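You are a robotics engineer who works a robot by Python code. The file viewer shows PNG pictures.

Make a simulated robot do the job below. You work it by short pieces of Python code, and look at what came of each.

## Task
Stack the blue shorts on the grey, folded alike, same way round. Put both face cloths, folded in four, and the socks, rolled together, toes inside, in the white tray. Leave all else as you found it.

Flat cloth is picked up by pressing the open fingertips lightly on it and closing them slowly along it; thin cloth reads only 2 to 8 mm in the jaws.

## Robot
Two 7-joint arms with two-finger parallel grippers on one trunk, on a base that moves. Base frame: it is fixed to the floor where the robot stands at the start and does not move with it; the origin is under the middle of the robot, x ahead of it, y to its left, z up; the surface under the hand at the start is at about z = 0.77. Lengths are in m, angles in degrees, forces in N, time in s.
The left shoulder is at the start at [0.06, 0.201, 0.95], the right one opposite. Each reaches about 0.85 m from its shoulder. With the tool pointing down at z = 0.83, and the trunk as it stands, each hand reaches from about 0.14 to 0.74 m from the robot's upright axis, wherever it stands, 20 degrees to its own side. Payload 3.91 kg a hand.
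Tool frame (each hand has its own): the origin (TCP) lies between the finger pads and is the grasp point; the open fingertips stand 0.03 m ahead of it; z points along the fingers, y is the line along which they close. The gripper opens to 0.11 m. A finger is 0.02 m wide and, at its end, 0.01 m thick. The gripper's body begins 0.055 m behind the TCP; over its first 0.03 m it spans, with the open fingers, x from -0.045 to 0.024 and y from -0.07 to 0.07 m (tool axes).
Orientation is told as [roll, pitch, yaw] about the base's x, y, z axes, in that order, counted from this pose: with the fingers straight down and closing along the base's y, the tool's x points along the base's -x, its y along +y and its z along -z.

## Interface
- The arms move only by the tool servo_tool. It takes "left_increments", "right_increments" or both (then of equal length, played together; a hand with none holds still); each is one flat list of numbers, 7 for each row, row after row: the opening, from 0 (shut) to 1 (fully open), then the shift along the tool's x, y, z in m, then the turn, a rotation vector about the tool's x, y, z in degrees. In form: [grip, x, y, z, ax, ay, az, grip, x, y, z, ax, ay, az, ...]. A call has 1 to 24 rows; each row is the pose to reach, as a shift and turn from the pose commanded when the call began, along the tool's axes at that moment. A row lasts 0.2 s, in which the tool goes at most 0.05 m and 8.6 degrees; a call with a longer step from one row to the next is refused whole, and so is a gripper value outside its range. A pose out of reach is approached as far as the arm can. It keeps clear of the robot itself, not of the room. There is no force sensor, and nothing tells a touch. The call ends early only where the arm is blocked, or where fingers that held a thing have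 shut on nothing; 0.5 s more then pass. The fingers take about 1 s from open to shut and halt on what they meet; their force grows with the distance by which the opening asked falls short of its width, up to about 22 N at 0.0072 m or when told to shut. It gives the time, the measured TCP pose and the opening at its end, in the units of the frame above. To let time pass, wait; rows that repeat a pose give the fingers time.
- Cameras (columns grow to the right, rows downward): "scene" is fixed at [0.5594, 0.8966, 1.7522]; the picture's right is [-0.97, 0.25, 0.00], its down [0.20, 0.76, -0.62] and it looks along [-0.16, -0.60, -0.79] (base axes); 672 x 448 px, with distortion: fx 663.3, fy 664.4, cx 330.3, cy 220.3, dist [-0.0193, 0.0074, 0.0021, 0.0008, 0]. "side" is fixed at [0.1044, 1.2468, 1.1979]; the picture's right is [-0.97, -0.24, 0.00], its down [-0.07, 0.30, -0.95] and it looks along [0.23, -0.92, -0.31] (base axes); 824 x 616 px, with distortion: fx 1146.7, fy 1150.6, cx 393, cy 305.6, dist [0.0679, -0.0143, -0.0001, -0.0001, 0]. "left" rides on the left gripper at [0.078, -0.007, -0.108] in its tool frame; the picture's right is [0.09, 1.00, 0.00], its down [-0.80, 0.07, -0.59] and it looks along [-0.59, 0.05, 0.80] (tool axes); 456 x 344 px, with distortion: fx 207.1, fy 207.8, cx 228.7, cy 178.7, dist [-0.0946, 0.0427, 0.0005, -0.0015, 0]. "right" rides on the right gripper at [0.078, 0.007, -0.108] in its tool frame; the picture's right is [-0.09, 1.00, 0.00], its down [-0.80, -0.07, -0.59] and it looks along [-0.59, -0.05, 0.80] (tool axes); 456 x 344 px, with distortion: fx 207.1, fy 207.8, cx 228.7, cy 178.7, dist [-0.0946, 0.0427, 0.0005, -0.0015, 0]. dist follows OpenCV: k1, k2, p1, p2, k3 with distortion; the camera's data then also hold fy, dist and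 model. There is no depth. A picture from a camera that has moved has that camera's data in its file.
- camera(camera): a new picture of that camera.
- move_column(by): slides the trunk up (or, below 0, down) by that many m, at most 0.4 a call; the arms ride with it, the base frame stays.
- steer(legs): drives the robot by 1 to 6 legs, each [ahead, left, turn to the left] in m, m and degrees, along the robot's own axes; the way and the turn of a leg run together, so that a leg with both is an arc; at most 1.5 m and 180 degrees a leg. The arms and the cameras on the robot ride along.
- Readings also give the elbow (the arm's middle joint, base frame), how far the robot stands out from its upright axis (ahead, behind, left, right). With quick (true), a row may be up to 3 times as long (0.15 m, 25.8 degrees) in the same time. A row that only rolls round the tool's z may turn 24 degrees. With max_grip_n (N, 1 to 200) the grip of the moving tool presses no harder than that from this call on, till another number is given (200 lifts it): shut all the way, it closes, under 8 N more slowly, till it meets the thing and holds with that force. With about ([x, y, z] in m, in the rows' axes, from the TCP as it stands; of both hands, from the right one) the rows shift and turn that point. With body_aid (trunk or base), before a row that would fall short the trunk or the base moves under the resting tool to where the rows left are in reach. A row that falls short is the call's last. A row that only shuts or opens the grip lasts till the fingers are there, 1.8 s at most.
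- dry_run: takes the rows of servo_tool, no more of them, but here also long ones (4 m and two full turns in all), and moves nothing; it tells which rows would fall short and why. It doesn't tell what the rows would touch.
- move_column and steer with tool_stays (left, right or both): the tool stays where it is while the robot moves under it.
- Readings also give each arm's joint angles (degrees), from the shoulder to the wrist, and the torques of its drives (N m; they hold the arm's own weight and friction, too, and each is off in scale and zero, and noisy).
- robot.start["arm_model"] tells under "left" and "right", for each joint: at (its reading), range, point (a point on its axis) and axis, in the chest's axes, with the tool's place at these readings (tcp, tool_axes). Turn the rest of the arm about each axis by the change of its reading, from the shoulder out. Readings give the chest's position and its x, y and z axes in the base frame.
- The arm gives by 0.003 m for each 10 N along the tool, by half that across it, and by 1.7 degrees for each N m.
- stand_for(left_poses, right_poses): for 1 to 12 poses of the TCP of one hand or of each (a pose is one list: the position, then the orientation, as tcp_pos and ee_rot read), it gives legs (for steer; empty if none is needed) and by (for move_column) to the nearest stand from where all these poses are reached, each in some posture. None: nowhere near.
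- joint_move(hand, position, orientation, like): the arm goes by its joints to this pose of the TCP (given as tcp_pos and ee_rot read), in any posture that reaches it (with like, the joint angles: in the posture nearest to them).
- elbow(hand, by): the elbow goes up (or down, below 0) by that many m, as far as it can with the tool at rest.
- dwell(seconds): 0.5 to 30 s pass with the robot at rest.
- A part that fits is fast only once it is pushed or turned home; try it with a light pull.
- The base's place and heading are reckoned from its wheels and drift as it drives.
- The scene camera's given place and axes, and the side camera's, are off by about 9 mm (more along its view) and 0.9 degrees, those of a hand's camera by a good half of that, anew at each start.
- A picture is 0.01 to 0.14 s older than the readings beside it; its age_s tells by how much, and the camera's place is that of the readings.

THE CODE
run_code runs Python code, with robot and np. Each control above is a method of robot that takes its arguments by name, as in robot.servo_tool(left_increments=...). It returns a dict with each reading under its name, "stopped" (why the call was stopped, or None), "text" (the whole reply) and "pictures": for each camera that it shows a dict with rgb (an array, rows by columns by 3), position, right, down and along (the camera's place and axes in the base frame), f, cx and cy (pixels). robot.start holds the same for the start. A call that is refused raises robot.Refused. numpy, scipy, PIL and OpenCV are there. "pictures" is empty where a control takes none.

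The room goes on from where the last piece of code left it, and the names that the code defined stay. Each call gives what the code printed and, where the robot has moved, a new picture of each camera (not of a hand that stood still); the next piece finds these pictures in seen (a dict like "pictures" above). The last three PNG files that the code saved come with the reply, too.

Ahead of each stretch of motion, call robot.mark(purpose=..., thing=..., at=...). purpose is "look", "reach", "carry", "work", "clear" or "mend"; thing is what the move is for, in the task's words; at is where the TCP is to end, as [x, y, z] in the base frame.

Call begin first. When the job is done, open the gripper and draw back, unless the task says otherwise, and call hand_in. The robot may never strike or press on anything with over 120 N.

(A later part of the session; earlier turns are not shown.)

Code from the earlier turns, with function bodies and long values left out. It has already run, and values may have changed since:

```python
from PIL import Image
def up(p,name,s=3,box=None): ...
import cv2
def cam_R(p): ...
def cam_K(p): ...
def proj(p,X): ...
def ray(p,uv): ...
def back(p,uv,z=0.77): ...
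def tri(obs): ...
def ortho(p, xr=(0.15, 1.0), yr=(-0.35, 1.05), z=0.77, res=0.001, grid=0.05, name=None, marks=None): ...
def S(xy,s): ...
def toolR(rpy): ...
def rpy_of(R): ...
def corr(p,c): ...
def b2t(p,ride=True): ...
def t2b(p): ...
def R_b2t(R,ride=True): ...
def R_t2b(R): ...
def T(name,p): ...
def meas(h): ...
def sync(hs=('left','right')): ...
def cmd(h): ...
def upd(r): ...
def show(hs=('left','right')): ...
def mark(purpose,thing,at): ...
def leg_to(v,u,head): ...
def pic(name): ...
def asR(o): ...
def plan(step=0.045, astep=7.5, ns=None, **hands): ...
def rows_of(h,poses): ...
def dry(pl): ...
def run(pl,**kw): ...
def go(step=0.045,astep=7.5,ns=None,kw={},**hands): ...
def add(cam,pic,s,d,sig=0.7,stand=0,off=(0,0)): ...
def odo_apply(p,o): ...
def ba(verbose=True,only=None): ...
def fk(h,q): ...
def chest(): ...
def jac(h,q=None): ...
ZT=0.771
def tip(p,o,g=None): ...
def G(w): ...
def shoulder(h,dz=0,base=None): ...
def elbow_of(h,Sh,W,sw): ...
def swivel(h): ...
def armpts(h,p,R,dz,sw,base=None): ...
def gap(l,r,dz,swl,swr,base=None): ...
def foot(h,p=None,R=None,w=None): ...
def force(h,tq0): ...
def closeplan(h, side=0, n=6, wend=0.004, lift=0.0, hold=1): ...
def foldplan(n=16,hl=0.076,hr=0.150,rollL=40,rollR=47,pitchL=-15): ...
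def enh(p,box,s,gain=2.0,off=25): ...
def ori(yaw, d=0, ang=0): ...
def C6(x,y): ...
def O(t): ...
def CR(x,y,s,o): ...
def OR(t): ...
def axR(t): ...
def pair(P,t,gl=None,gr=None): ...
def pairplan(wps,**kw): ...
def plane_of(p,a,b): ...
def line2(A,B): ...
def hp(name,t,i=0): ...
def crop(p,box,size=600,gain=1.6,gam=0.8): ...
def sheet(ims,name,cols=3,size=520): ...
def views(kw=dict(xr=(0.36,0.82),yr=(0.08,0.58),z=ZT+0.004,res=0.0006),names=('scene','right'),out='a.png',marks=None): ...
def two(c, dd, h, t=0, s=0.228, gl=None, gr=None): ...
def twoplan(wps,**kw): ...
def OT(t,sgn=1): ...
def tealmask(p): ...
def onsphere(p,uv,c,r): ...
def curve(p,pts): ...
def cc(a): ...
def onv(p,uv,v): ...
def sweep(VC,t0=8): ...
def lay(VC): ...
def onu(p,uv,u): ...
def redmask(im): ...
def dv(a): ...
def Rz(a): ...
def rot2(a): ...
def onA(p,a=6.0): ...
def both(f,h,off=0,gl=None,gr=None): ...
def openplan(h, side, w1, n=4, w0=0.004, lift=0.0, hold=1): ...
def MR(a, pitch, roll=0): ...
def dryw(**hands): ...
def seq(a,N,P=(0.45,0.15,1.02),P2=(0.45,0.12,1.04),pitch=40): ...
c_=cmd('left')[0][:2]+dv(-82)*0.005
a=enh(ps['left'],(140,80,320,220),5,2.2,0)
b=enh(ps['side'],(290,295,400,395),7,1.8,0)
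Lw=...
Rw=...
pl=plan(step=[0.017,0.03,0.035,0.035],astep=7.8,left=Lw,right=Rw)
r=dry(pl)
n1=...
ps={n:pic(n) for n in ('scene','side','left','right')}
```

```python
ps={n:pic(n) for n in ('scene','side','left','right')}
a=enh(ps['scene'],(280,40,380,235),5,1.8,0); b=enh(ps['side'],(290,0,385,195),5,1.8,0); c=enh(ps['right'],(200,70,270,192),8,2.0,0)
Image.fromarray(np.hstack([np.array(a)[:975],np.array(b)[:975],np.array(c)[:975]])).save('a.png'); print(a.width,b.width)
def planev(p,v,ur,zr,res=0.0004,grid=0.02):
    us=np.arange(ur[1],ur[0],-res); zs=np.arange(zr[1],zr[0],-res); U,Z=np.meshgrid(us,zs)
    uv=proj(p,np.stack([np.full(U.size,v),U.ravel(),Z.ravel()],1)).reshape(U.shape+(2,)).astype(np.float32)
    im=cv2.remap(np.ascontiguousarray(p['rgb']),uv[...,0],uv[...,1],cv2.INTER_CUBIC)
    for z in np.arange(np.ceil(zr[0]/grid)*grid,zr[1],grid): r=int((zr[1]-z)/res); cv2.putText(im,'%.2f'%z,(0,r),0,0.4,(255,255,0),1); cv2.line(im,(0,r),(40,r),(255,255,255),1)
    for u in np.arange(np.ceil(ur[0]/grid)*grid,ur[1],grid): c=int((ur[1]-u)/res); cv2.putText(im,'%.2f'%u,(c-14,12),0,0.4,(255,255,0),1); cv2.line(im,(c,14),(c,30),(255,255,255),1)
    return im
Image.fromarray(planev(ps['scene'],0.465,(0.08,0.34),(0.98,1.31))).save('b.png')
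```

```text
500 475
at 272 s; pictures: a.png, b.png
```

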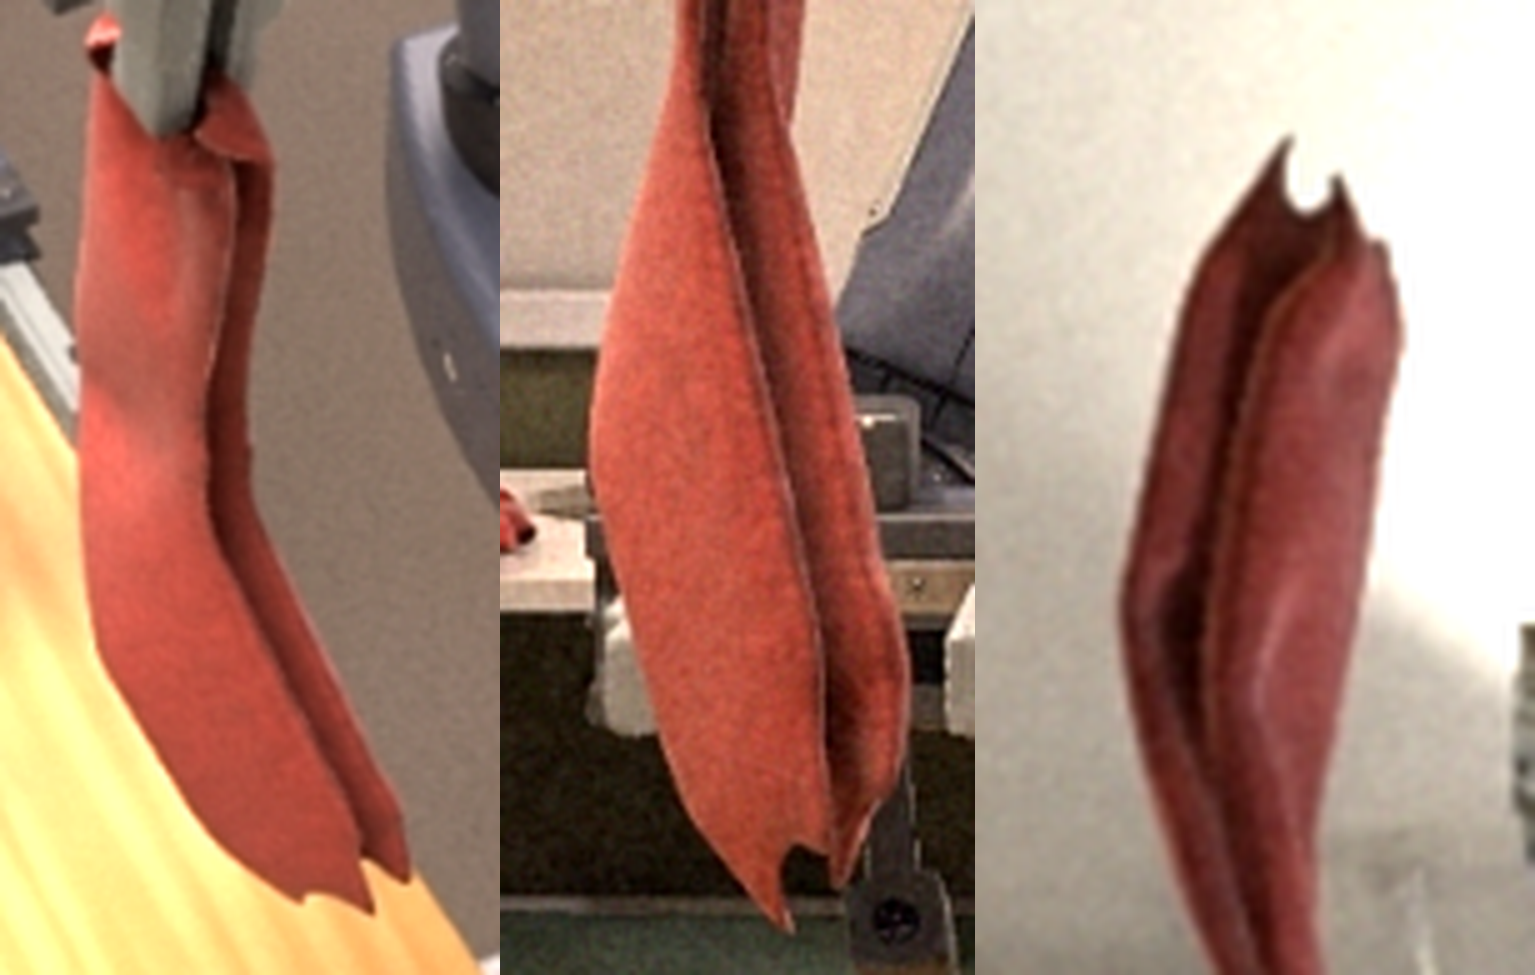

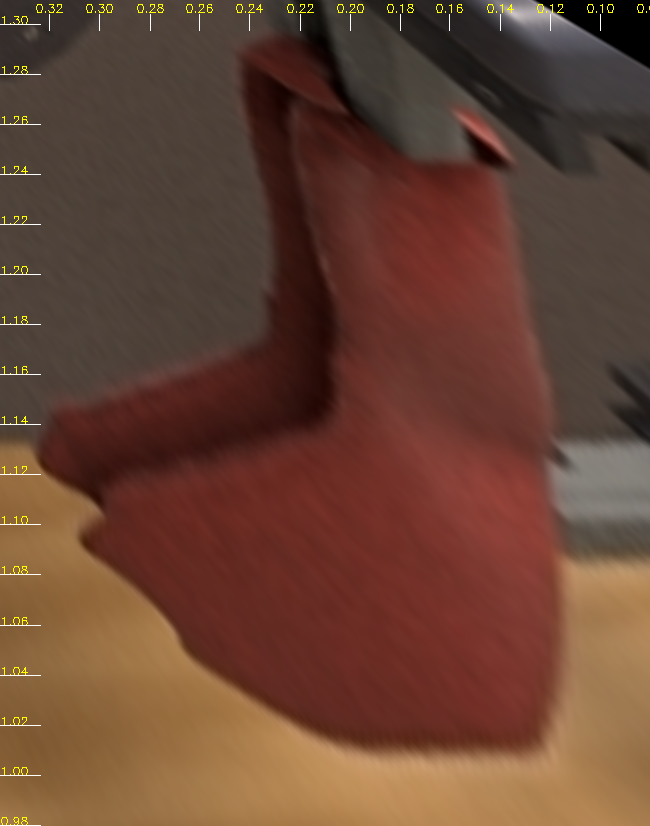

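```python
def T3(sc=None,sd=None,rt=None):
    obs=[]
    if sc: obs.append((ps['scene'],CR(*sc,5,(280,40))))
    if sd: obs.append((ps['side'],CR(sd[0]-500,sd[1],5,(290,0))))
    if rt: obs.append((ps['right'],CR(rt[0]-975,rt[1],8,(200,70))))
    X,e=tri(obs); return np.round(X,4),np.round(e,4)
F={}
for nm,k in dict(A_soletip=dict(sc=(303,905),sd=(792,932),rt=(1290,135)),A_insteptip=dict(sc=(373,915),sd=(838,888),rt=(1338,175)),
    B_corner=dict(sc=(408,880),sd=(878,805),rt=(1382,240)),A_heel=dict(sc=(100,660),sd=(592,450),rt=(1122,610)),A_instep=dict(sc=(210,520),sd=(705,110)),
    A_soleshoulder=dict(sc=(215,840),sd=(688,815),rt=(1200,270)),A_instepshoulder=dict(sc=(345,810),sd=(822,660)),B_instepshoulder=dict(sc=(398,805),sd=(895,610)),B_instep=dict(sc=(252,500),sd=(785,125))).items():
    F[nm]=T3(**k)[0]; print(nm,*T3(**k))
```

```text
A_soletip [0.4462 0.2307 0.9983] [0.0001 0.0006 0.0006]
A_insteptip [0.4356 0.2523 1.0112] [0.0014 0.0011 0.0003]
B_corner [0.4272 0.2559 1.0262] [0.002  0.0023 0.0004]
A_heel [0.4856 0.1815 1.0735] [0.0012 0.001  0.0019]
A_instep [0.4618 0.1996 1.1343] [0.0012 0.0012]
A_soleshoulder [0.4655 0.2109 1.016 ] [0.0004 0.0015 0.0011]
A_instepshoulder [0.4392 0.2402 1.0475] [0.0009 0.0009]
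B_instepshoulder [0.4272 0.2511 1.0568] [0.0006 0.0006]
B_instep [0.4481 0.1957 1.1319] [0.0017 0.0017]
at 272 s; pictures: none, as the robot has not moved
```

```python
import warnings; warnings.filterwarnings('ignore')
gc=np.array([0.4485,0.2204,1.0354])
def seq2(a,N,pitch=38,P2=(0.45,0.15,1.08),a2=90):
    R=MR(a,pitch); z=R[:,2]; t=gc+0.010*z
    w=[tip((0.47,0.09,1.0),MR((90+a)/2,pitch/2)),tip(t-0.06*z,R),tip(t,R),tip(P2,MR(a2,5,30))]
    for r_ in np.linspace(30,N,11)[1:]: w.append(tip(P2,MR(a2,5,r_)))
    return w
for a in (118,105):
    for N in (340,400,460):
        w=seq2(a,N); L0=cmd('left')+(0.0,); L=[L0]*3+[tip((0.36,0.25,1.1),ori(-82,-90,10))]*(len(w)-3)
        try: print(a,N,dryw(left=L,right=w)[:330])
        except Exception as e: print(a,N,'ERR',e)
```

```text
118 340 right hand would fall short: row 9, 10 (row 9: joint 2, 7 at its end (1 is at the shoulder); short by 0.001 m and 31.0 degrees; another posture of the arm reaches the last pose; with body_aid the robot looks for a place from which the rows are in reach)
118 400 right hand would fall short: row 9 (row 9: joint 2, 7 at its end (1 is at the shoulder); short by 0.002 m and 3.0 degrees; another posture of the arm reaches the last pose; with body_aid the robot looks for a place from which the rows are in reach)
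118 460 right hand would fall short: row 8, 9 (row 8: joint 2, 7 at its end (1 is at the shoulder); short by 0.002 m and 15.0 degrees; another posture of the arm reaches the last pose; with body_aid the robot looks for a place from which the rows are in reach)
105 340 right hand would fall short: row 9, 10 (row 9: joint 2, 7 at its end (1 is at the shoulder); short by 0.001 m and 31.0 degrees; another posture of the arm reaches the last pose; with body_aid the robot looks for a place from which the rows are in reach)
105 400 right hand would fall short: row 9 (row 9: joint 2, 7 at its end (1 is at the shoulder); short by 0.002 m and 3.0 degrees; another posture of the arm reaches the last pose; with body_aid the robot looks for a place from which the rows are in reach)
105 460 right hand would fall short: row 8, 9 (row 8: joint 2, 7 at its end (1 is at the shoulder); short by 0.002 m and 15.0 degrees; another posture of the arm reaches the last pose; with body_aid the robot looks for a place from which the rows are in reach)
at 272 s; pictures: scene, right, side
```

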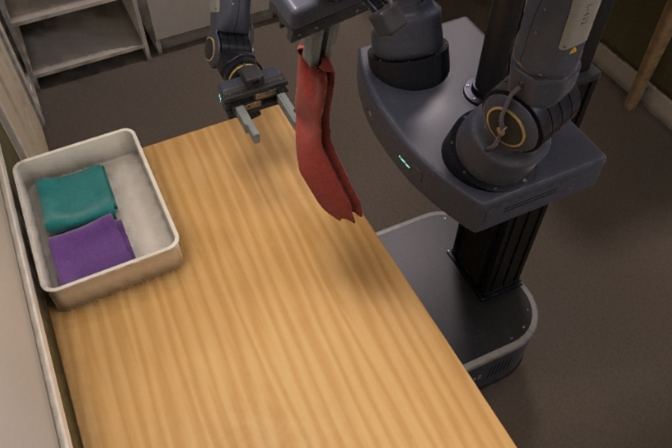

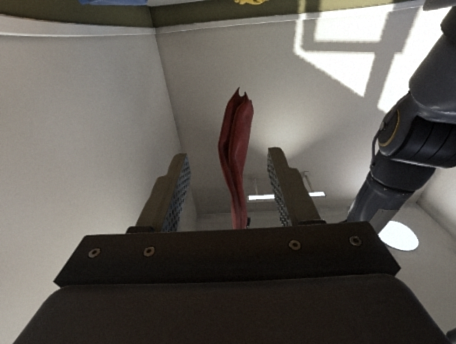

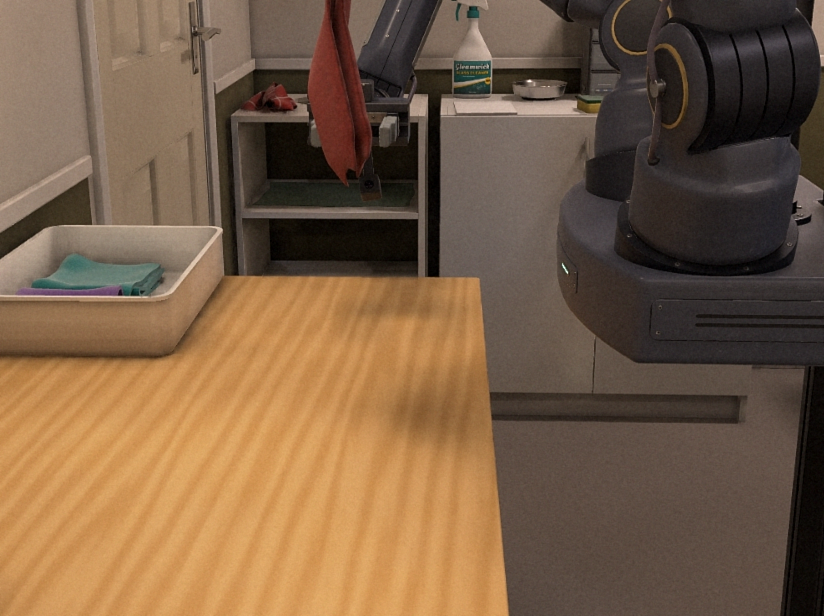

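```python
def spin_dry(N,P2,h='right',n=12):
    p0,R0=cmd(h); t=tip(P2,R0)[0]; d=R0.T@(t-p0); rows=[]
    rows+=[0.3]+list(d)+[0,0,10*np.sign(N)]
    for k in range(1,n+1): rows+=[0.3]+list(d)+[0,0,N*k/n]
    return robot.dry_run(**{h+'_increments':[float(x) for x in rows]})['text']
for P2 in [(0.46,0.03,1.01),(0.45,0.10,1.08),(0.36,0.10,1.08),(0.55,0.10,1.05)]:
    print(P2,spin_dry(480,P2,n=16)[:420]); print()
```

```text
Traceback (most recent call last):
  File "code107", line 7, in <module>
    print(P2,spin_dry(480,P2,n=16)[:420]); print()
             ~~~~~~~~^^^^^^^^^^^^^
  File "code107", line 5, in spin_dry
    return robot.dry_run(**{h+'_increments':[float(x) for x in rows]})['text']
           ~~~~~~~~~~~~~^^^^^^^^^^^^^^^^^^^^^^^^^^^^^^^^^^^^^^^^^^^^^^
Refused: 420.0 is not a number from -400 to 400
at 272 s; pictures: none, as the robot has not moved
```

```python
for P2 in [(0.46,0.03,1.01),(0.45,0.10,1.08),(0.36,0.10,1.08),(0.55,0.10,1.05)]:
    print(P2,spin_dry(400,P2,n=20)[:420]); print()
```

```text
(0.46, 0.03, 1.01) right hand would fall short: row 19, 20, 21 (row 19: joint 7 at its end (1 is at the shoulder); short by 0.0 m and 22.0 degrees; another posture of the arm reaches the last pose; with body_aid the robot looks for a place from which the rows are in reach)

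(0.45, 0.1, 1.08) right hand would fall short: row 18, 19, 20, 21 (row 18: joint 7 at its end (1 is at the shoulder); short by 0.0 m and 12.0 degrees; another posture of the arm reaches the last pose; with body_aid the robot looks for a place from which the rows are in reach)

(0.36, 0.1, 1.08) right hand would fall short: row 19 (row 19: joint 7 at its end (1 is at the shoulder); short by 0.002 m and 13.0 degrees; another posture of the arm reaches the last pose; with body_aid the robot looks for a place from which the rows are in reach)

(0.55, 0.1, 1.05) right hand would fall short: row 18, 19, 20, 21 (row 18: joint 7 at its end (1 is at the shoulder); short by 0.0 m and 21.0 degrees; another posture of the arm reaches the last pose; with body_aid the robot looks for a place from which the rows are in reach)
at 272 s; pictures: scene, side
```

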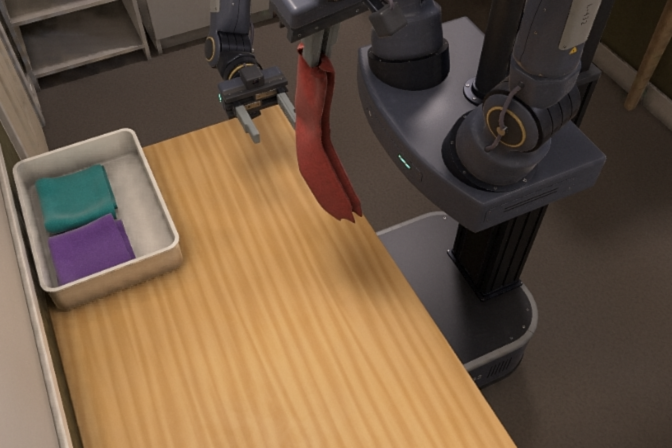

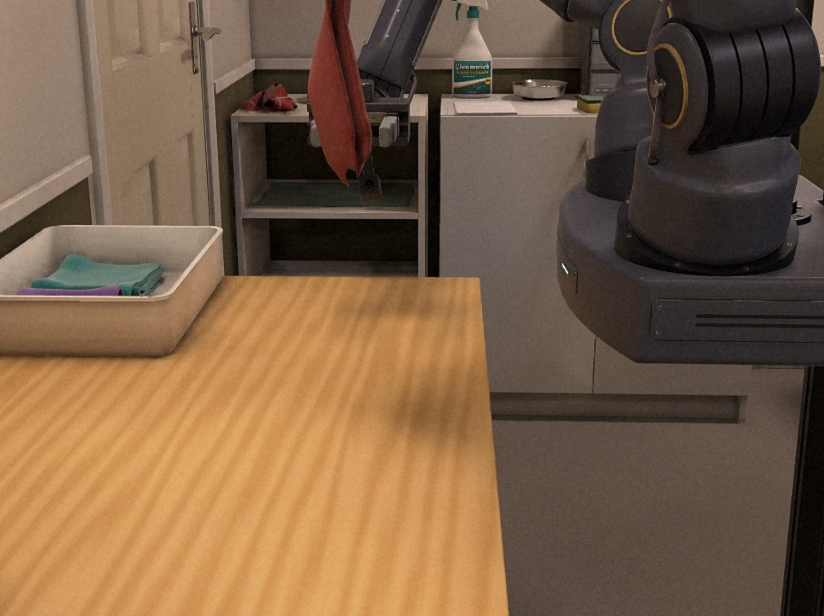

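```python
Rm=MR(118,38); zt=Rm[:,2]; tg=gc+0.010*zt
pl=plan(step=0.03,astep=6,right=[tip((0.478,0.115,0.992),MR(104,19),G(0.058)),tip(tg-0.06*zt,Rm,G(0.056))])
r=dry(pl); print(len(pl['right']),r['text'][:400])
if 'every row' in r['text']:
    mark('reach','socks, both toes',tg-0.03*zt)
    run(pl); show()
    ps={n:pic(n) for n in ('scene','side','right')}
    a=enh(ps['scene'],(280,100,400,295),5,1.8,0); b=enh(ps['side'],(270,40,400,235),5,1.8,0); c=enh(ps['right'],(170,90,290,230),7,2.0,0)
    Image.fromarray(np.hstack([np.array(a)[:975],np.array(b)[:975],np.array(c)[:975]])).save('a.png'); print(a.width,b.width)
```

```text
DRY n=8: every row is in reach
8 every row is in reach
left p [0.4598 0.2005 1.2991] rpy [ -2.4 -16.7 -81.5] w 0.0059 err mm [-0.2  1.7 -0.6] q [-71.0, 16.0, -73.1, 72.0, 12.4, 102.6, -80.3] tq [-2.44, -1.6, 1.25, -7.35, 0.54, 0.09, 0.25] elb [0.152 0.247 1.428]
right p [0.4782 0.1668 0.9859] rpy [-179.5  -52.1  -62.2] w 0.0562 err mm [ 0.1  2.1 -0.2] q [4.9, 95.4, 31.9, 69.8, 58.9, 89.6, -142.1] tq [-5.04, -15.86, 5.83, -0.64, 0.68, 0.73, -0.04] elb [ 0.456 -0.202  1.053]
t 273.6 stopped None base [0.063 0.019] -0.3 chest z 1.0923 out [0.55, 0.29, 0.32, 0.3]
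600 650
at 274 s; pictures: scene, right, side
```

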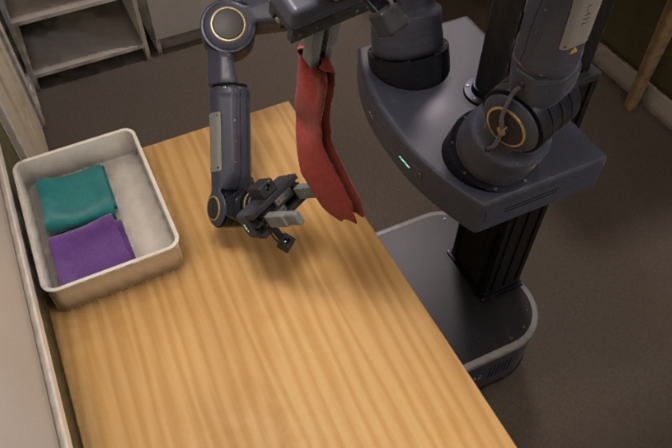

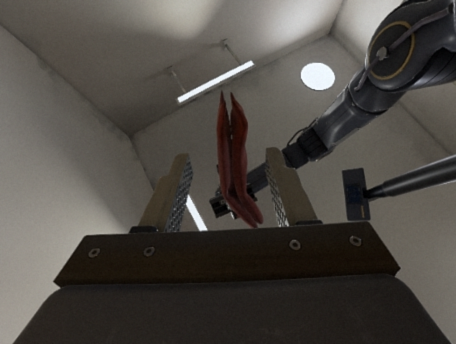

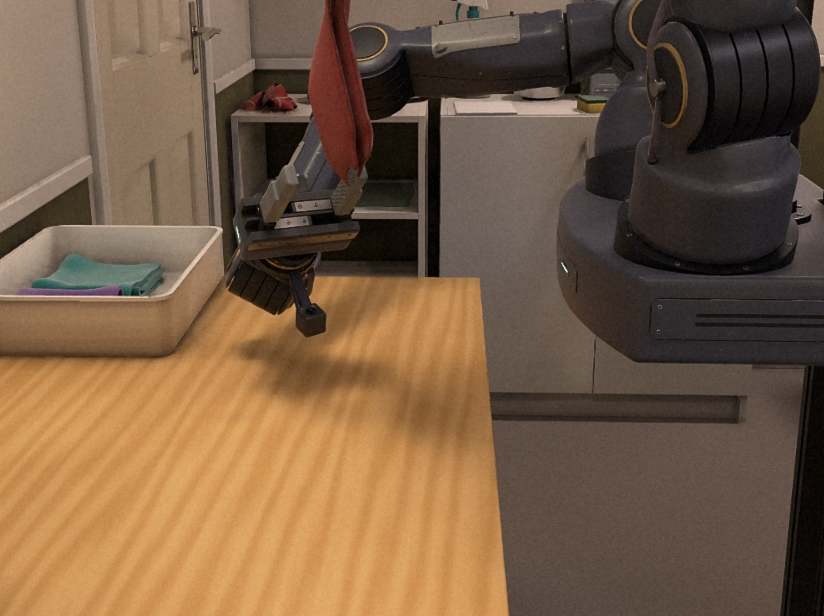

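```python
ps={n:pic(n) for n in ('scene','side','right')}
a=enh(ps['scene'],(280,100,400,295),5,1.8,0); b=enh(ps['side'],(270,40,400,235),5,1.8,0); c=enh(ps['right'],(170,85,290,230),7,2.0,0)
Image.fromarray(np.hstack([np.array(a)[:975],np.array(b)[:975],np.array(c)[:975]])).save('a.png')
```

```text
at 274 s; pictures: none, as the robot has not moved
```

```python
Image.fromarray(np.hstack([np.array(a)[:975],np.array(b)[:975]])).save('a.png'); c.save('b.png')
```

```text
at 274 s; pictures: a.png, b.png
```

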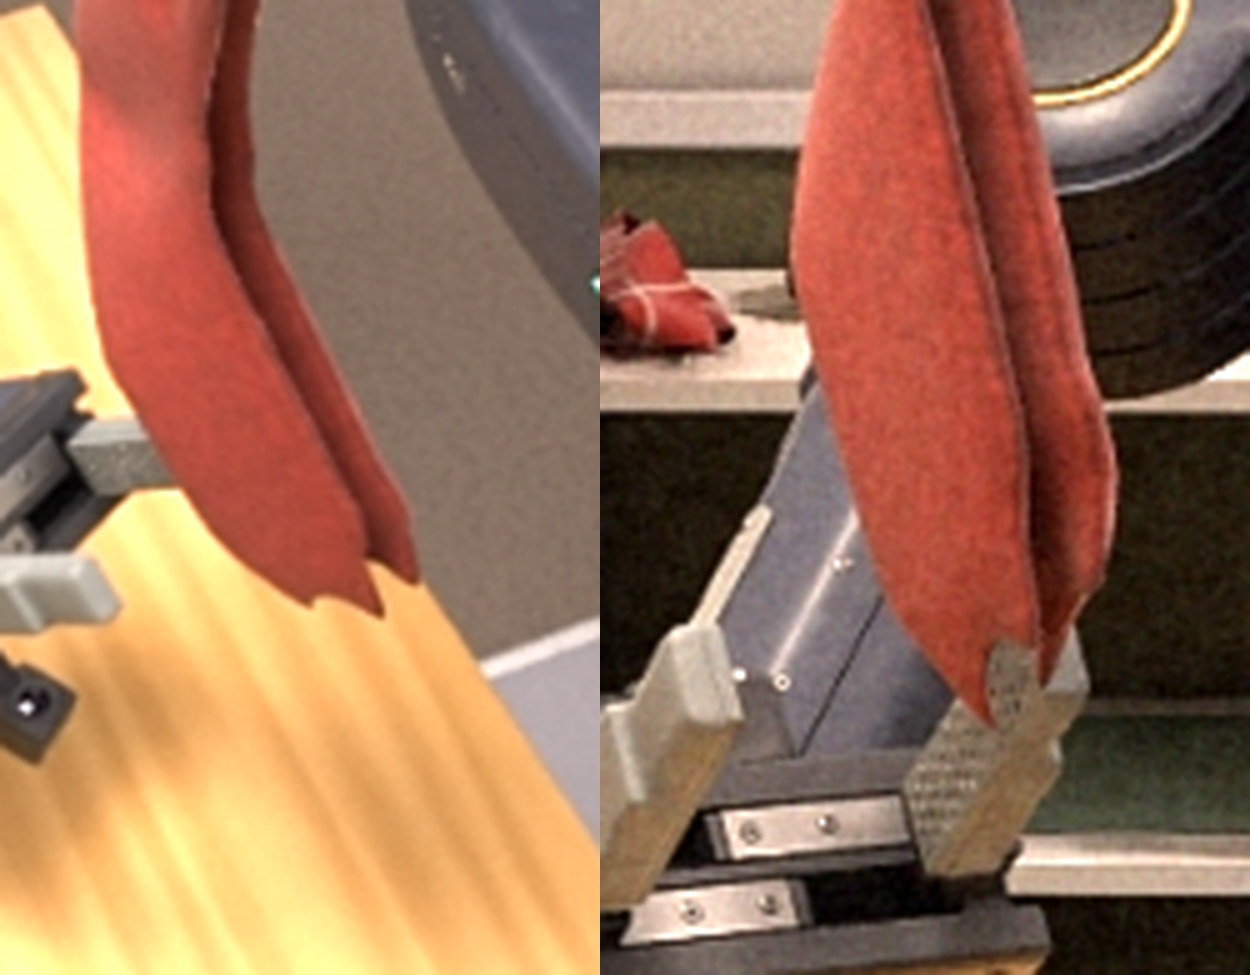

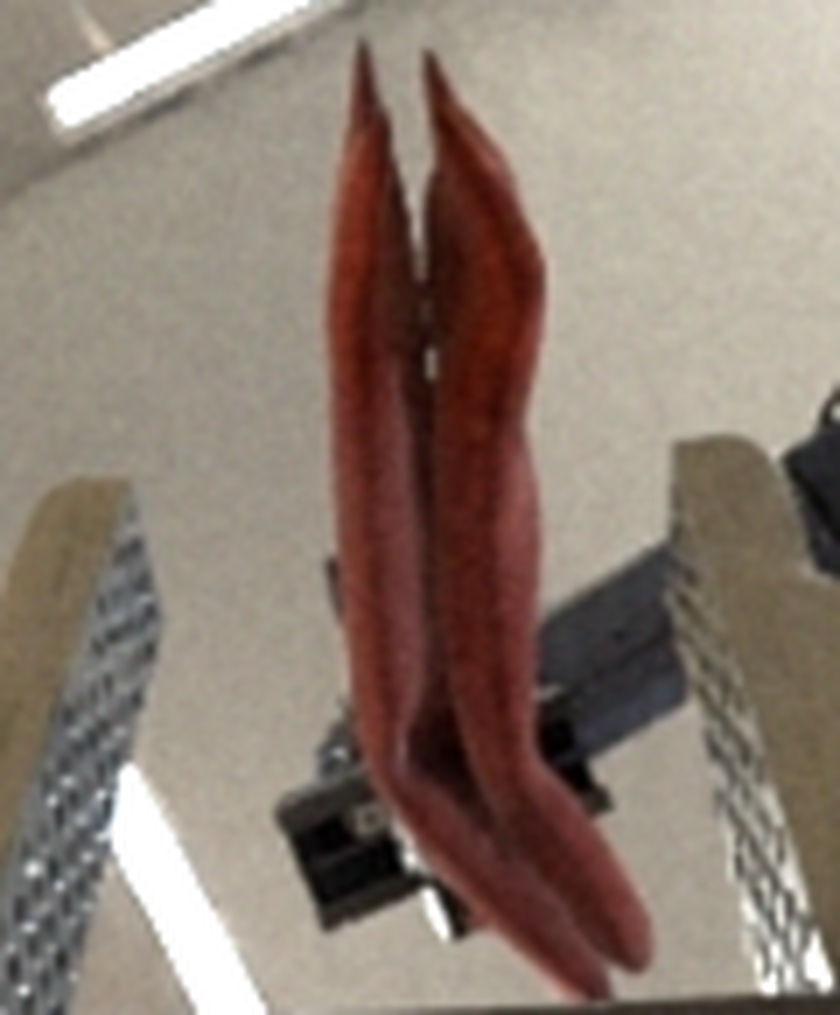

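```python
def T4(sc=None,sd=None,rt=None):
    obs=[]
    if sc: obs.append((ps['scene'],CR(*sc,5,(280,100))))
    if sd: obs.append((ps['side'],CR(sd[0]-600,sd[1],5,(270,40))))
    if rt: obs.append((ps['right'],CR(rt[0],rt[1],7,(170,85))))
    return tri(obs)
for nm,k in dict(A_soletip=dict(sc=(310,607),sd=(995,724),rt=(363,38)),A_insteptip=dict(sc=(381,618),sd=(1043,685)),B_insteptip=dict(sc=(418,584),sd=(1086,600)),
   A_heel=dict(sc=(105,360),sd=(792,245),rt=(385,790)),A_instep=dict(sc=(215,220),sd=(915,-90)),A_soleshoulder=dict(sc=(222,545),sd=(890,612),rt=(332,290)),A_instepshoulder=dict(sc=(358,515),sd=(1026,460))).items():
    X,e=T4(**k); print(nm,np.round(X,4),np.round(e,4),'rel tip (tool)',np.round(Rm.T@(X-tg),4))
```

```text
A_soletip [0.4441 0.2375 0.9996] [0.0039 0.0022 0.0056] rel tip (tool) [ 0.0388 -0.0042 -0.0186]
A_insteptip [0.4343 0.255  1.0124] [0.0013 0.0013] rel tip (tool) [ 0.0411 -0.0037  0.0051]
B_insteptip [0.426  0.2595 1.0279] [0.002 0.002] rel tip (tool) [0.0337 0.0015 0.0209]
A_heel [0.4845 0.1799 1.0742] [0.0016 0.0019 0.0026] rel tip (tool) [-0.063  -0.0128 -0.0276]
A_instep [0.4603 0.2    1.1342] [0.0009 0.0009] rel tip (tool) [-0.0924 -0.0008  0.0322]
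A_soleshoulder [0.4627 0.2193 1.0163] [0.0053 0.0027 0.0071] rel tip (tool) [ 0.0103 -0.012  -0.0278]
A_instepshoulder [0.4377 0.2444 1.0484] [0.0015 0.0015] rel tip (tool) [ 0.0059 -0.0017  0.0187]
at 274 s; pictures: none, as the robot has not moved
```

```python
tg2=tg+Rm@np.array([0.005,0.001,0.012])
pl=plan(step=0.018,right=[tip(tg2,Rm,G(0.05))])
r=dry(pl); print(len(pl['right']),r['text'][:400])
if 'every row' in r['text']:
    mark('reach','socks, both toes',tg2-0.03*zt)
    p_,R_,_=pl['right'][-1]
    pl['right']+=[(p_,R_,G(0.05)*(1-k/4)) for k in (1,2,3,4)]+[(p_,R_,0.0)]*3
    run(pl,max_grip_n=12); show()
    ps={n:pic(n) for n in ('scene','side','right')}
    a=enh(ps['scene'],(280,100,400,295),5,1.8,0); b=enh(ps['side'],(270,40,400,235),5,1.8,0); c=enh(ps['right'],(180,90,280,230),7,2.0,0)
    Image.fromarray(np.hstack([np.array(a)[:975],np.array(b)[:975],np.array(c)[:975]])).save('a.png')
```

```text
DRY n=5: every row is in reach
5 every row is in reach
left p [0.4598 0.2005 1.299 ] rpy [ -2.4 -16.7 -81.5] w 0.0059 err mm [-0.2  1.7 -0.7] q [-71.0, 16.0, -73.1, 72.0, 12.4, 102.6, -80.3] tq [-2.42, -1.15, 1.02, -6.99, 0.46, 0.1, 0.2] elb [0.152 0.247 1.428]
right p [0.4491 0.2178 1.0255] rpy [179.8 -52.  -61.7] w 0.0043 err mm [ 0.   0.7 -1. ] q [0.1, 93.9, 36.6, 74.9, 62.7, 81.5, -144.9] tq [-5.25, -15.77, 6.68, -0.77, 0.56, 0.97, 0.0] elb [ 0.457 -0.178  1.071]
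t 279.0 stopped None base [0.063 0.019] -0.2 chest z 1.0923 out [0.52, 0.29, 0.32, 0.29]
at 279 s; pictures: scene, right, side, a.png
```

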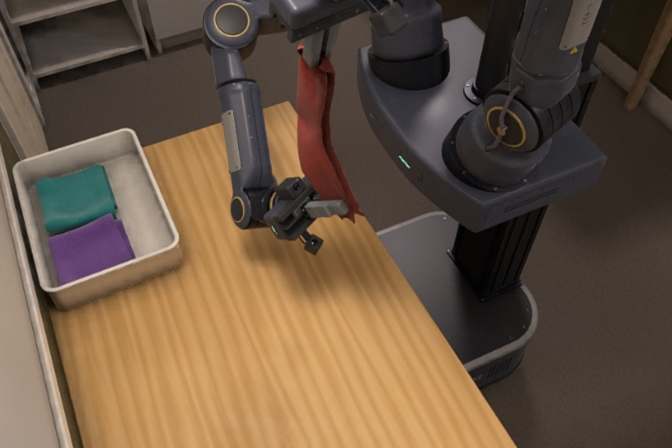

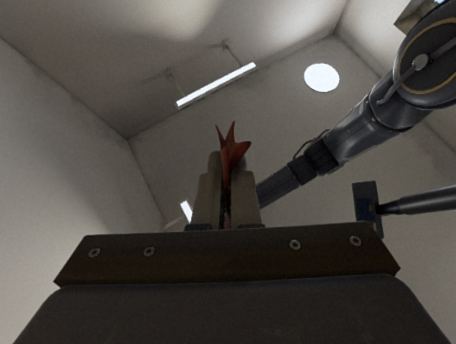

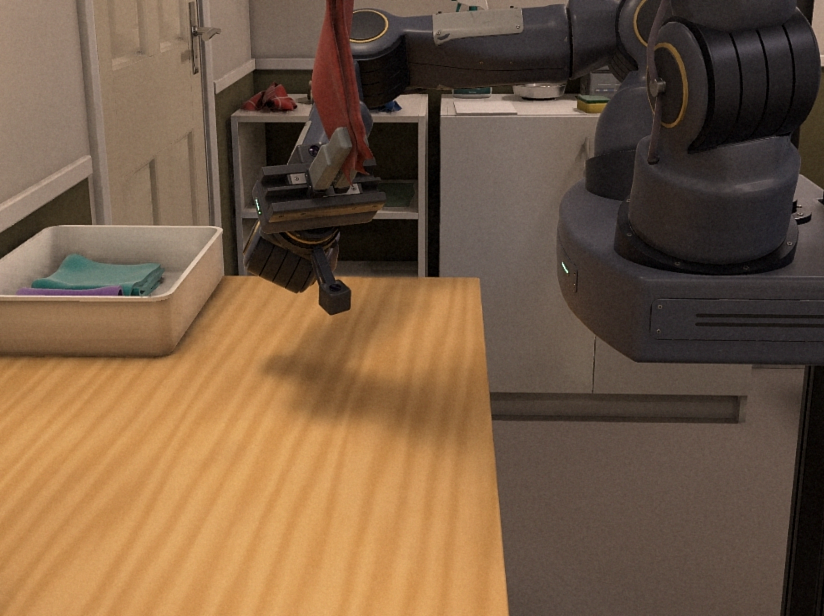

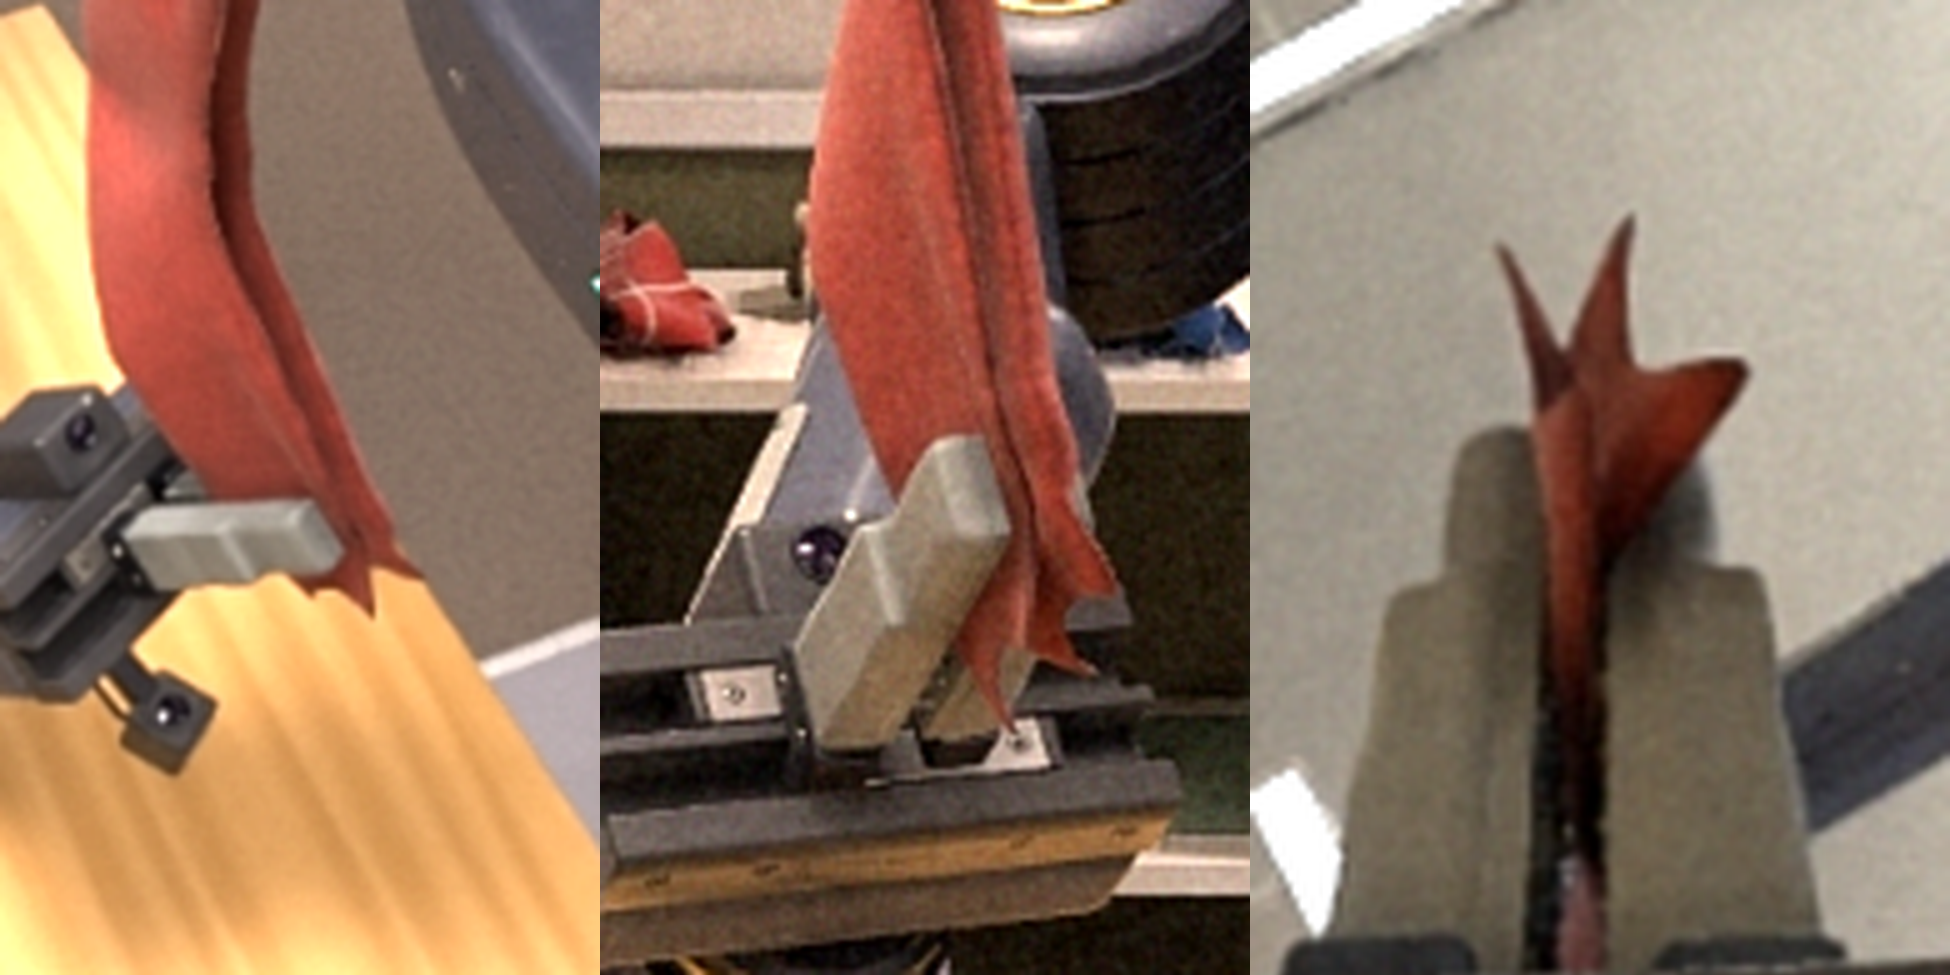

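```python
Lw=[tip((0.425,0.235,1.25),ori(-84,-90,19)),tip((0.385,0.255,1.20),ori(-86,-90,20)),tip((0.372,0.25,1.11),ori(-90,-90,20)),tip((0.415,0.23,1.02),ori(-90,-90,20))]
Rw=[tip((0.465,0.212,1.053),MR(110,28,2)),tip((0.495,0.185,1.065),MR(101,17,5)),tip((0.53,0.155,1.08),MR(92,7,12)),tip((0.53,0.15,1.085),MR(90,4,25))]
pl=plan(step=0.025,astep=6,left=Lw,right=Rw)
r=dry(pl); print(len(pl['right']),r['text'][:400])
if 'every row' in r['text']:
    mark('work','socks, rolling',(0.53,0.12,1.085))
    run(pl); show()
    ps={n:pic(n) for n in ('scene','side','right','left')}
    a=enh(ps['scene'],(200,80,400,275),5,1.8,0); b=enh(ps['side'],(230,40,430,235),5,1.8,0)
    Image.fromarray(np.hstack([np.array(a)[:975,:980],np.array(b)[:975,:980]])).save('a.png')
```

```text
DRY n=15: every row is in reach
15 every row is in reach
left p [0.415  0.2418 1.0473] rpy [ -0.2 -20.1 -89.7] w 0.0059 err mm [-0.   1.6 -0.9] q [-101.2, -26.3, -91.4, 117.0, -29.1, 65.3, -66.8] tq [-2.22, 8.59, 5.18, -5.23, 0.51, 0.06, 0.25] elb [0.152 0.46  1.325]
right p [0.5304 0.1211 1.0825] rpy [ 99.4 -64.8  -8.4] w 0.0043 err mm [ 0.4  1.  -0.4] q [8.8, 55.0, 29.2, 99.3, 76.3, 51.6, -121.5] tq [-4.88, -13.79, 5.93, -3.18, 0.57, 1.07, 0.03] elb [ 0.393 -0.292  1.258]
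t 282.8 stopped None base [0.063 0.019] -0.2 chest z 1.0908 out [0.53, 0.29, 0.52, 0.38]
at 283 s; pictures: scene, right, left, side, a.png
```

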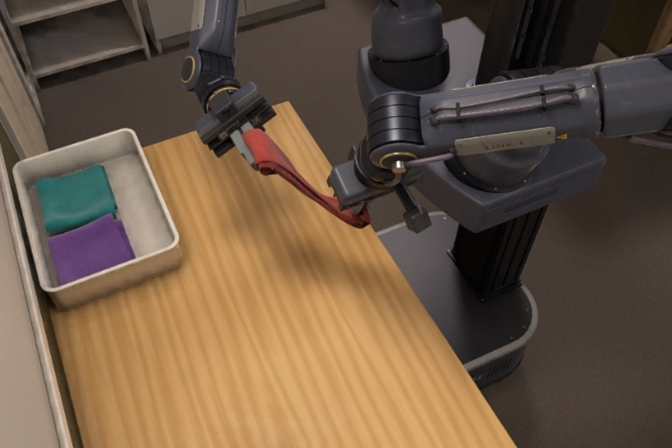

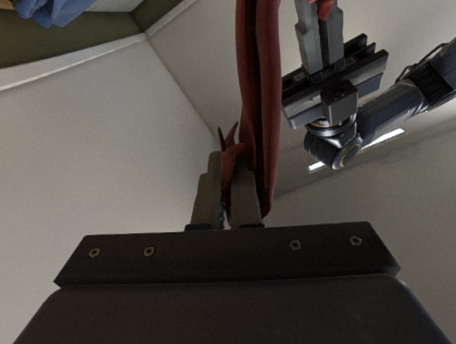

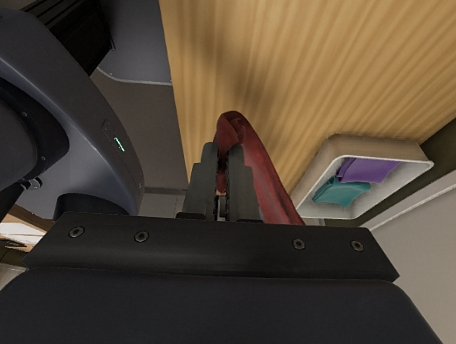

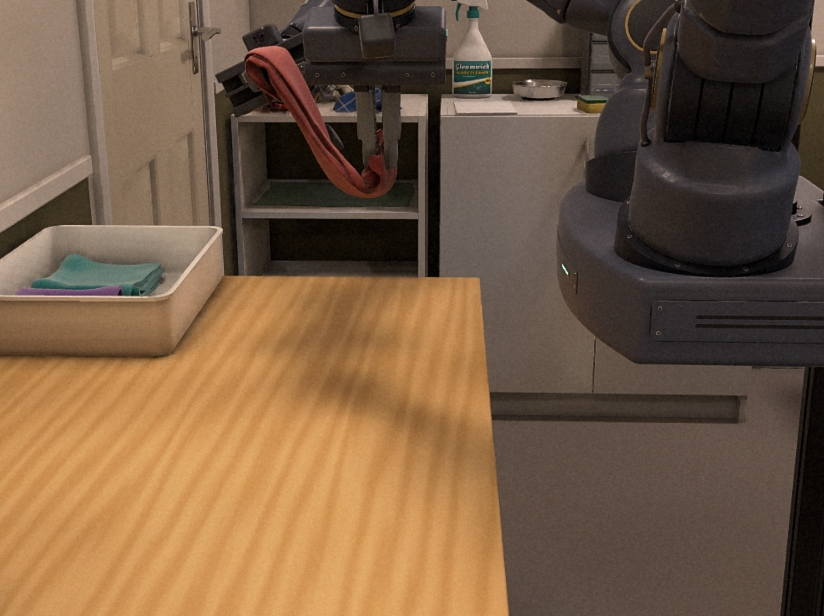

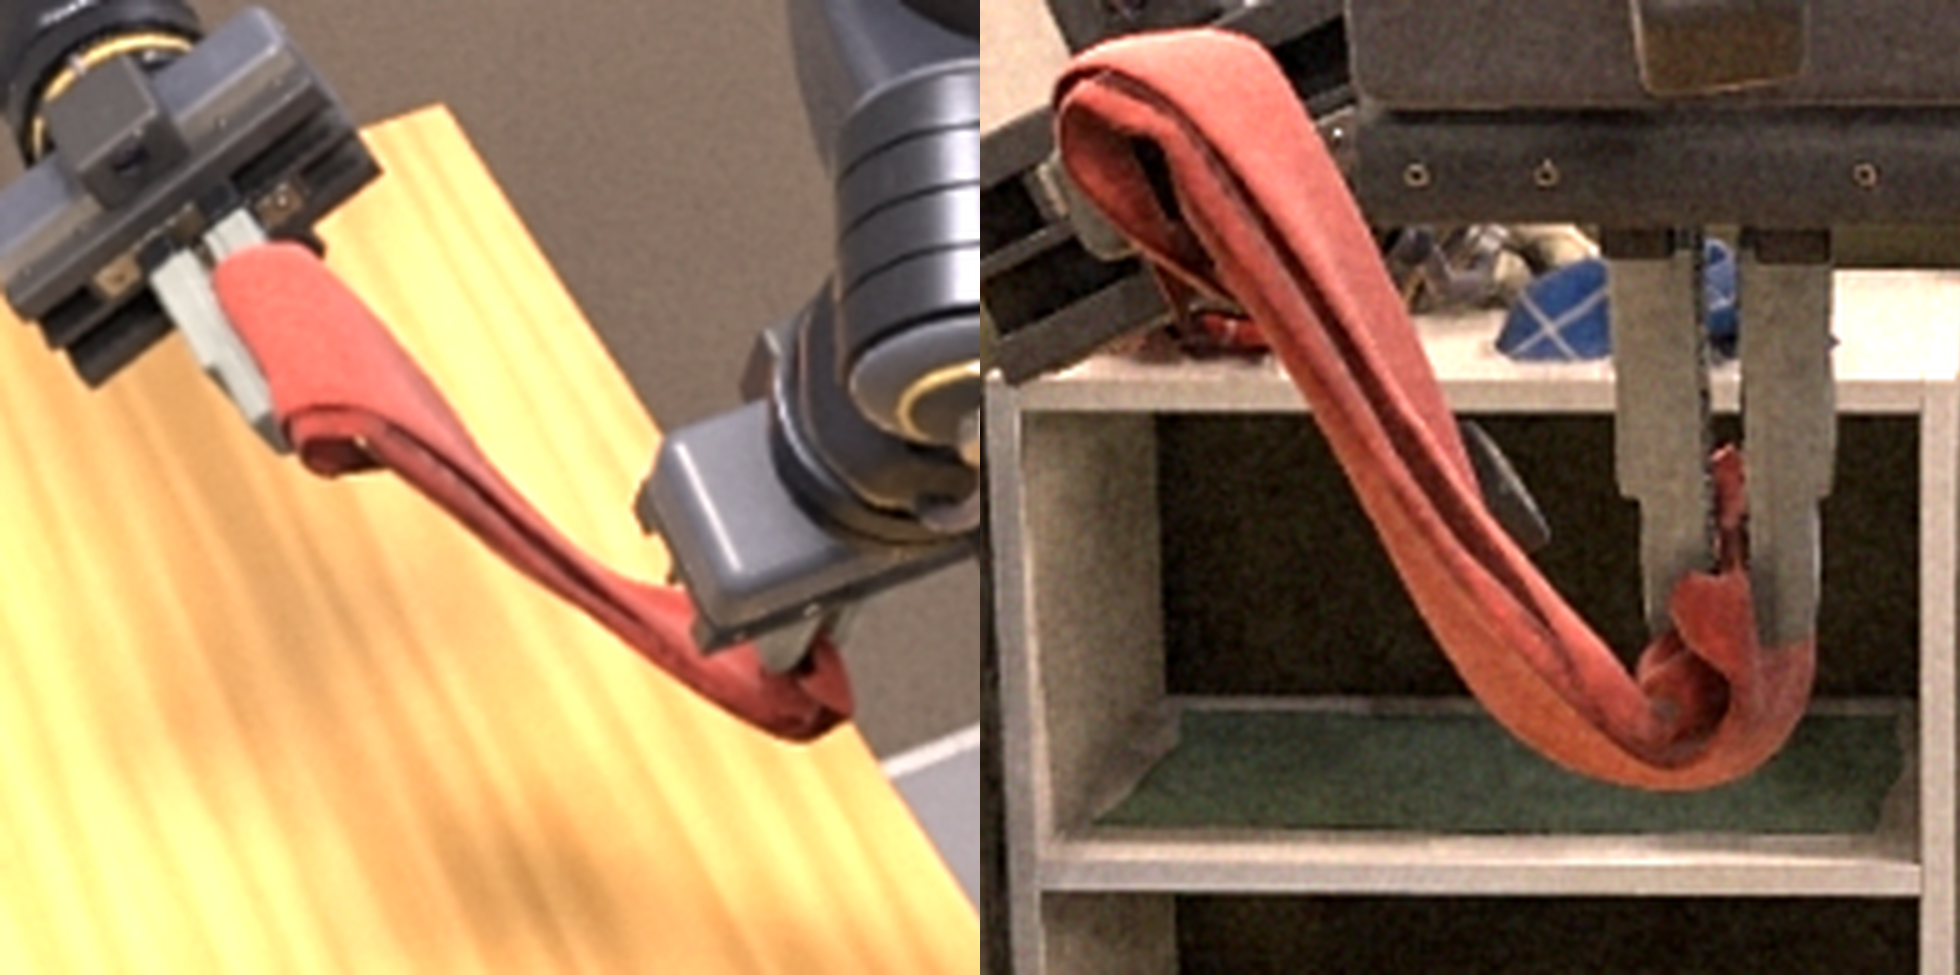

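```python
for P2 in [(0.53,0.15,1.085),(0.46,0.15,1.07),(0.42,0.15,1.07)]:
    print(P2,spin_dry(390,P2,n=13)[:260])
pL_,RL_=cmd('left')
mark('clear','socks, cuffs',(0.39,0.31,1.08))
pl=plan(step=0.025,astep=6,ns=[3,0],left=[(pL_,RL_,G(0.035)),tip((0.39,0.30,1.06),ori(-90,-90,15),G(0.05))])
run(pl)
def wind(N,P=None,pitch=None,a=90,rate=12):
    # roll the right hand on by N degrees about its fingers
    global ROLL,PM,PITCH
    n=int(np.ceil(abs(N)/rate)); P=PM if P is None else np.array(P,float); pitch=PITCH if pitch is None else pitch
    ws=[tip(PM+(P-PM)*k/n,MR(a,PITCH+(pitch-PITCH)*k/n,ROLL+N*k/n),0.0) for k in range(1,n+1)]
    return ws,(ROLL+N,P,pitch)
ROLL=25.0; PM=np.array([0.53,0.15,1.085]); PITCH=4.0
ws,st=wind(112,rate=8)
r=dry({'right':ws})
if 'every row' in r['text']:
    mark('work','socks, rolling',(0.53,0.12,1.085))
    if run({'right':ws}): ROLL,PM,PITCH=st
    show()
    ps={n:pic(n) for n in ('scene','side','right','left')}
    a=enh(ps['scene'],(200,90,340,285),5,1.8,0); b=enh(ps['side'],(190,20,350,264),4,1.8,0); c=enh(ps['right'],(170,60,300,255),5,2.0,0)
    Image.fromarray(np.hstack([np.array(x)[:975] for x in (a,b,c)])).save('a.png')
```

```text
(0.53, 0.15, 1.085) right hand would fall short: row 11, 12, 13, 14 (row 11: joint 7 at its end (1 is at the shoulder); short by 0.001 m and 3.0 degrees; another posture of the arm reaches the last pose; with body_aid the robot looks for a place from which the rows are in reach)
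(0.46, 0.15, 1.07) right hand would fall short: row 12, 13, 14 (row 12: joint 7 at its end (1 is at the shoulder); short by 0.0 m and 20.0 degrees; another posture of the arm reaches the last pose; with body_aid the robot looks for a place from which the rows are in reach)
(0.42, 0.15, 1.07) right hand would fall short: row 12, 13, 14 (row 12: joint 7 at its end (1 is at the shoulder); short by 0.0 m and 12.0 degrees; another posture of the arm reaches the last pose; with body_aid the robot looks for a place from which the rows are in reach)
DRY n=14: every row is in reach
left p [0.3896 0.3089 1.089 ] rpy [ -0.1 -15.2 -90.1] w 0.0499 err mm [-0.4  1.2  0. ] q [-78.2, -25.2, -72.1, 112.7, -29.5, 78.0, -74.9] tq [-1.44, 7.33, 4.87, -5.39, 0.44, 0.07, 0.26] elb [0.094 0.456 1.33 ]
right p [0.5302 0.1211 1.0822] rpy [95.7 47.1  4.3] w 0.0043 err mm [ 0.2  1.  -0.7] q [3.6, 53.0, 21.7, 99.3, 80.8, 56.5, -10.3] tq [-5.39, -14.12, 5.06, -3.34, 0.49, 1.2, 0.04] elb [ 0.389 -0.272  1.276]
t 293.4 stopped None base [0.063 0.019] -0.2 chest z 1.0908 out [0.53, 0.29, 0.52, 0.36]
at 293 s; pictures: scene, right, left, side, a.png
```

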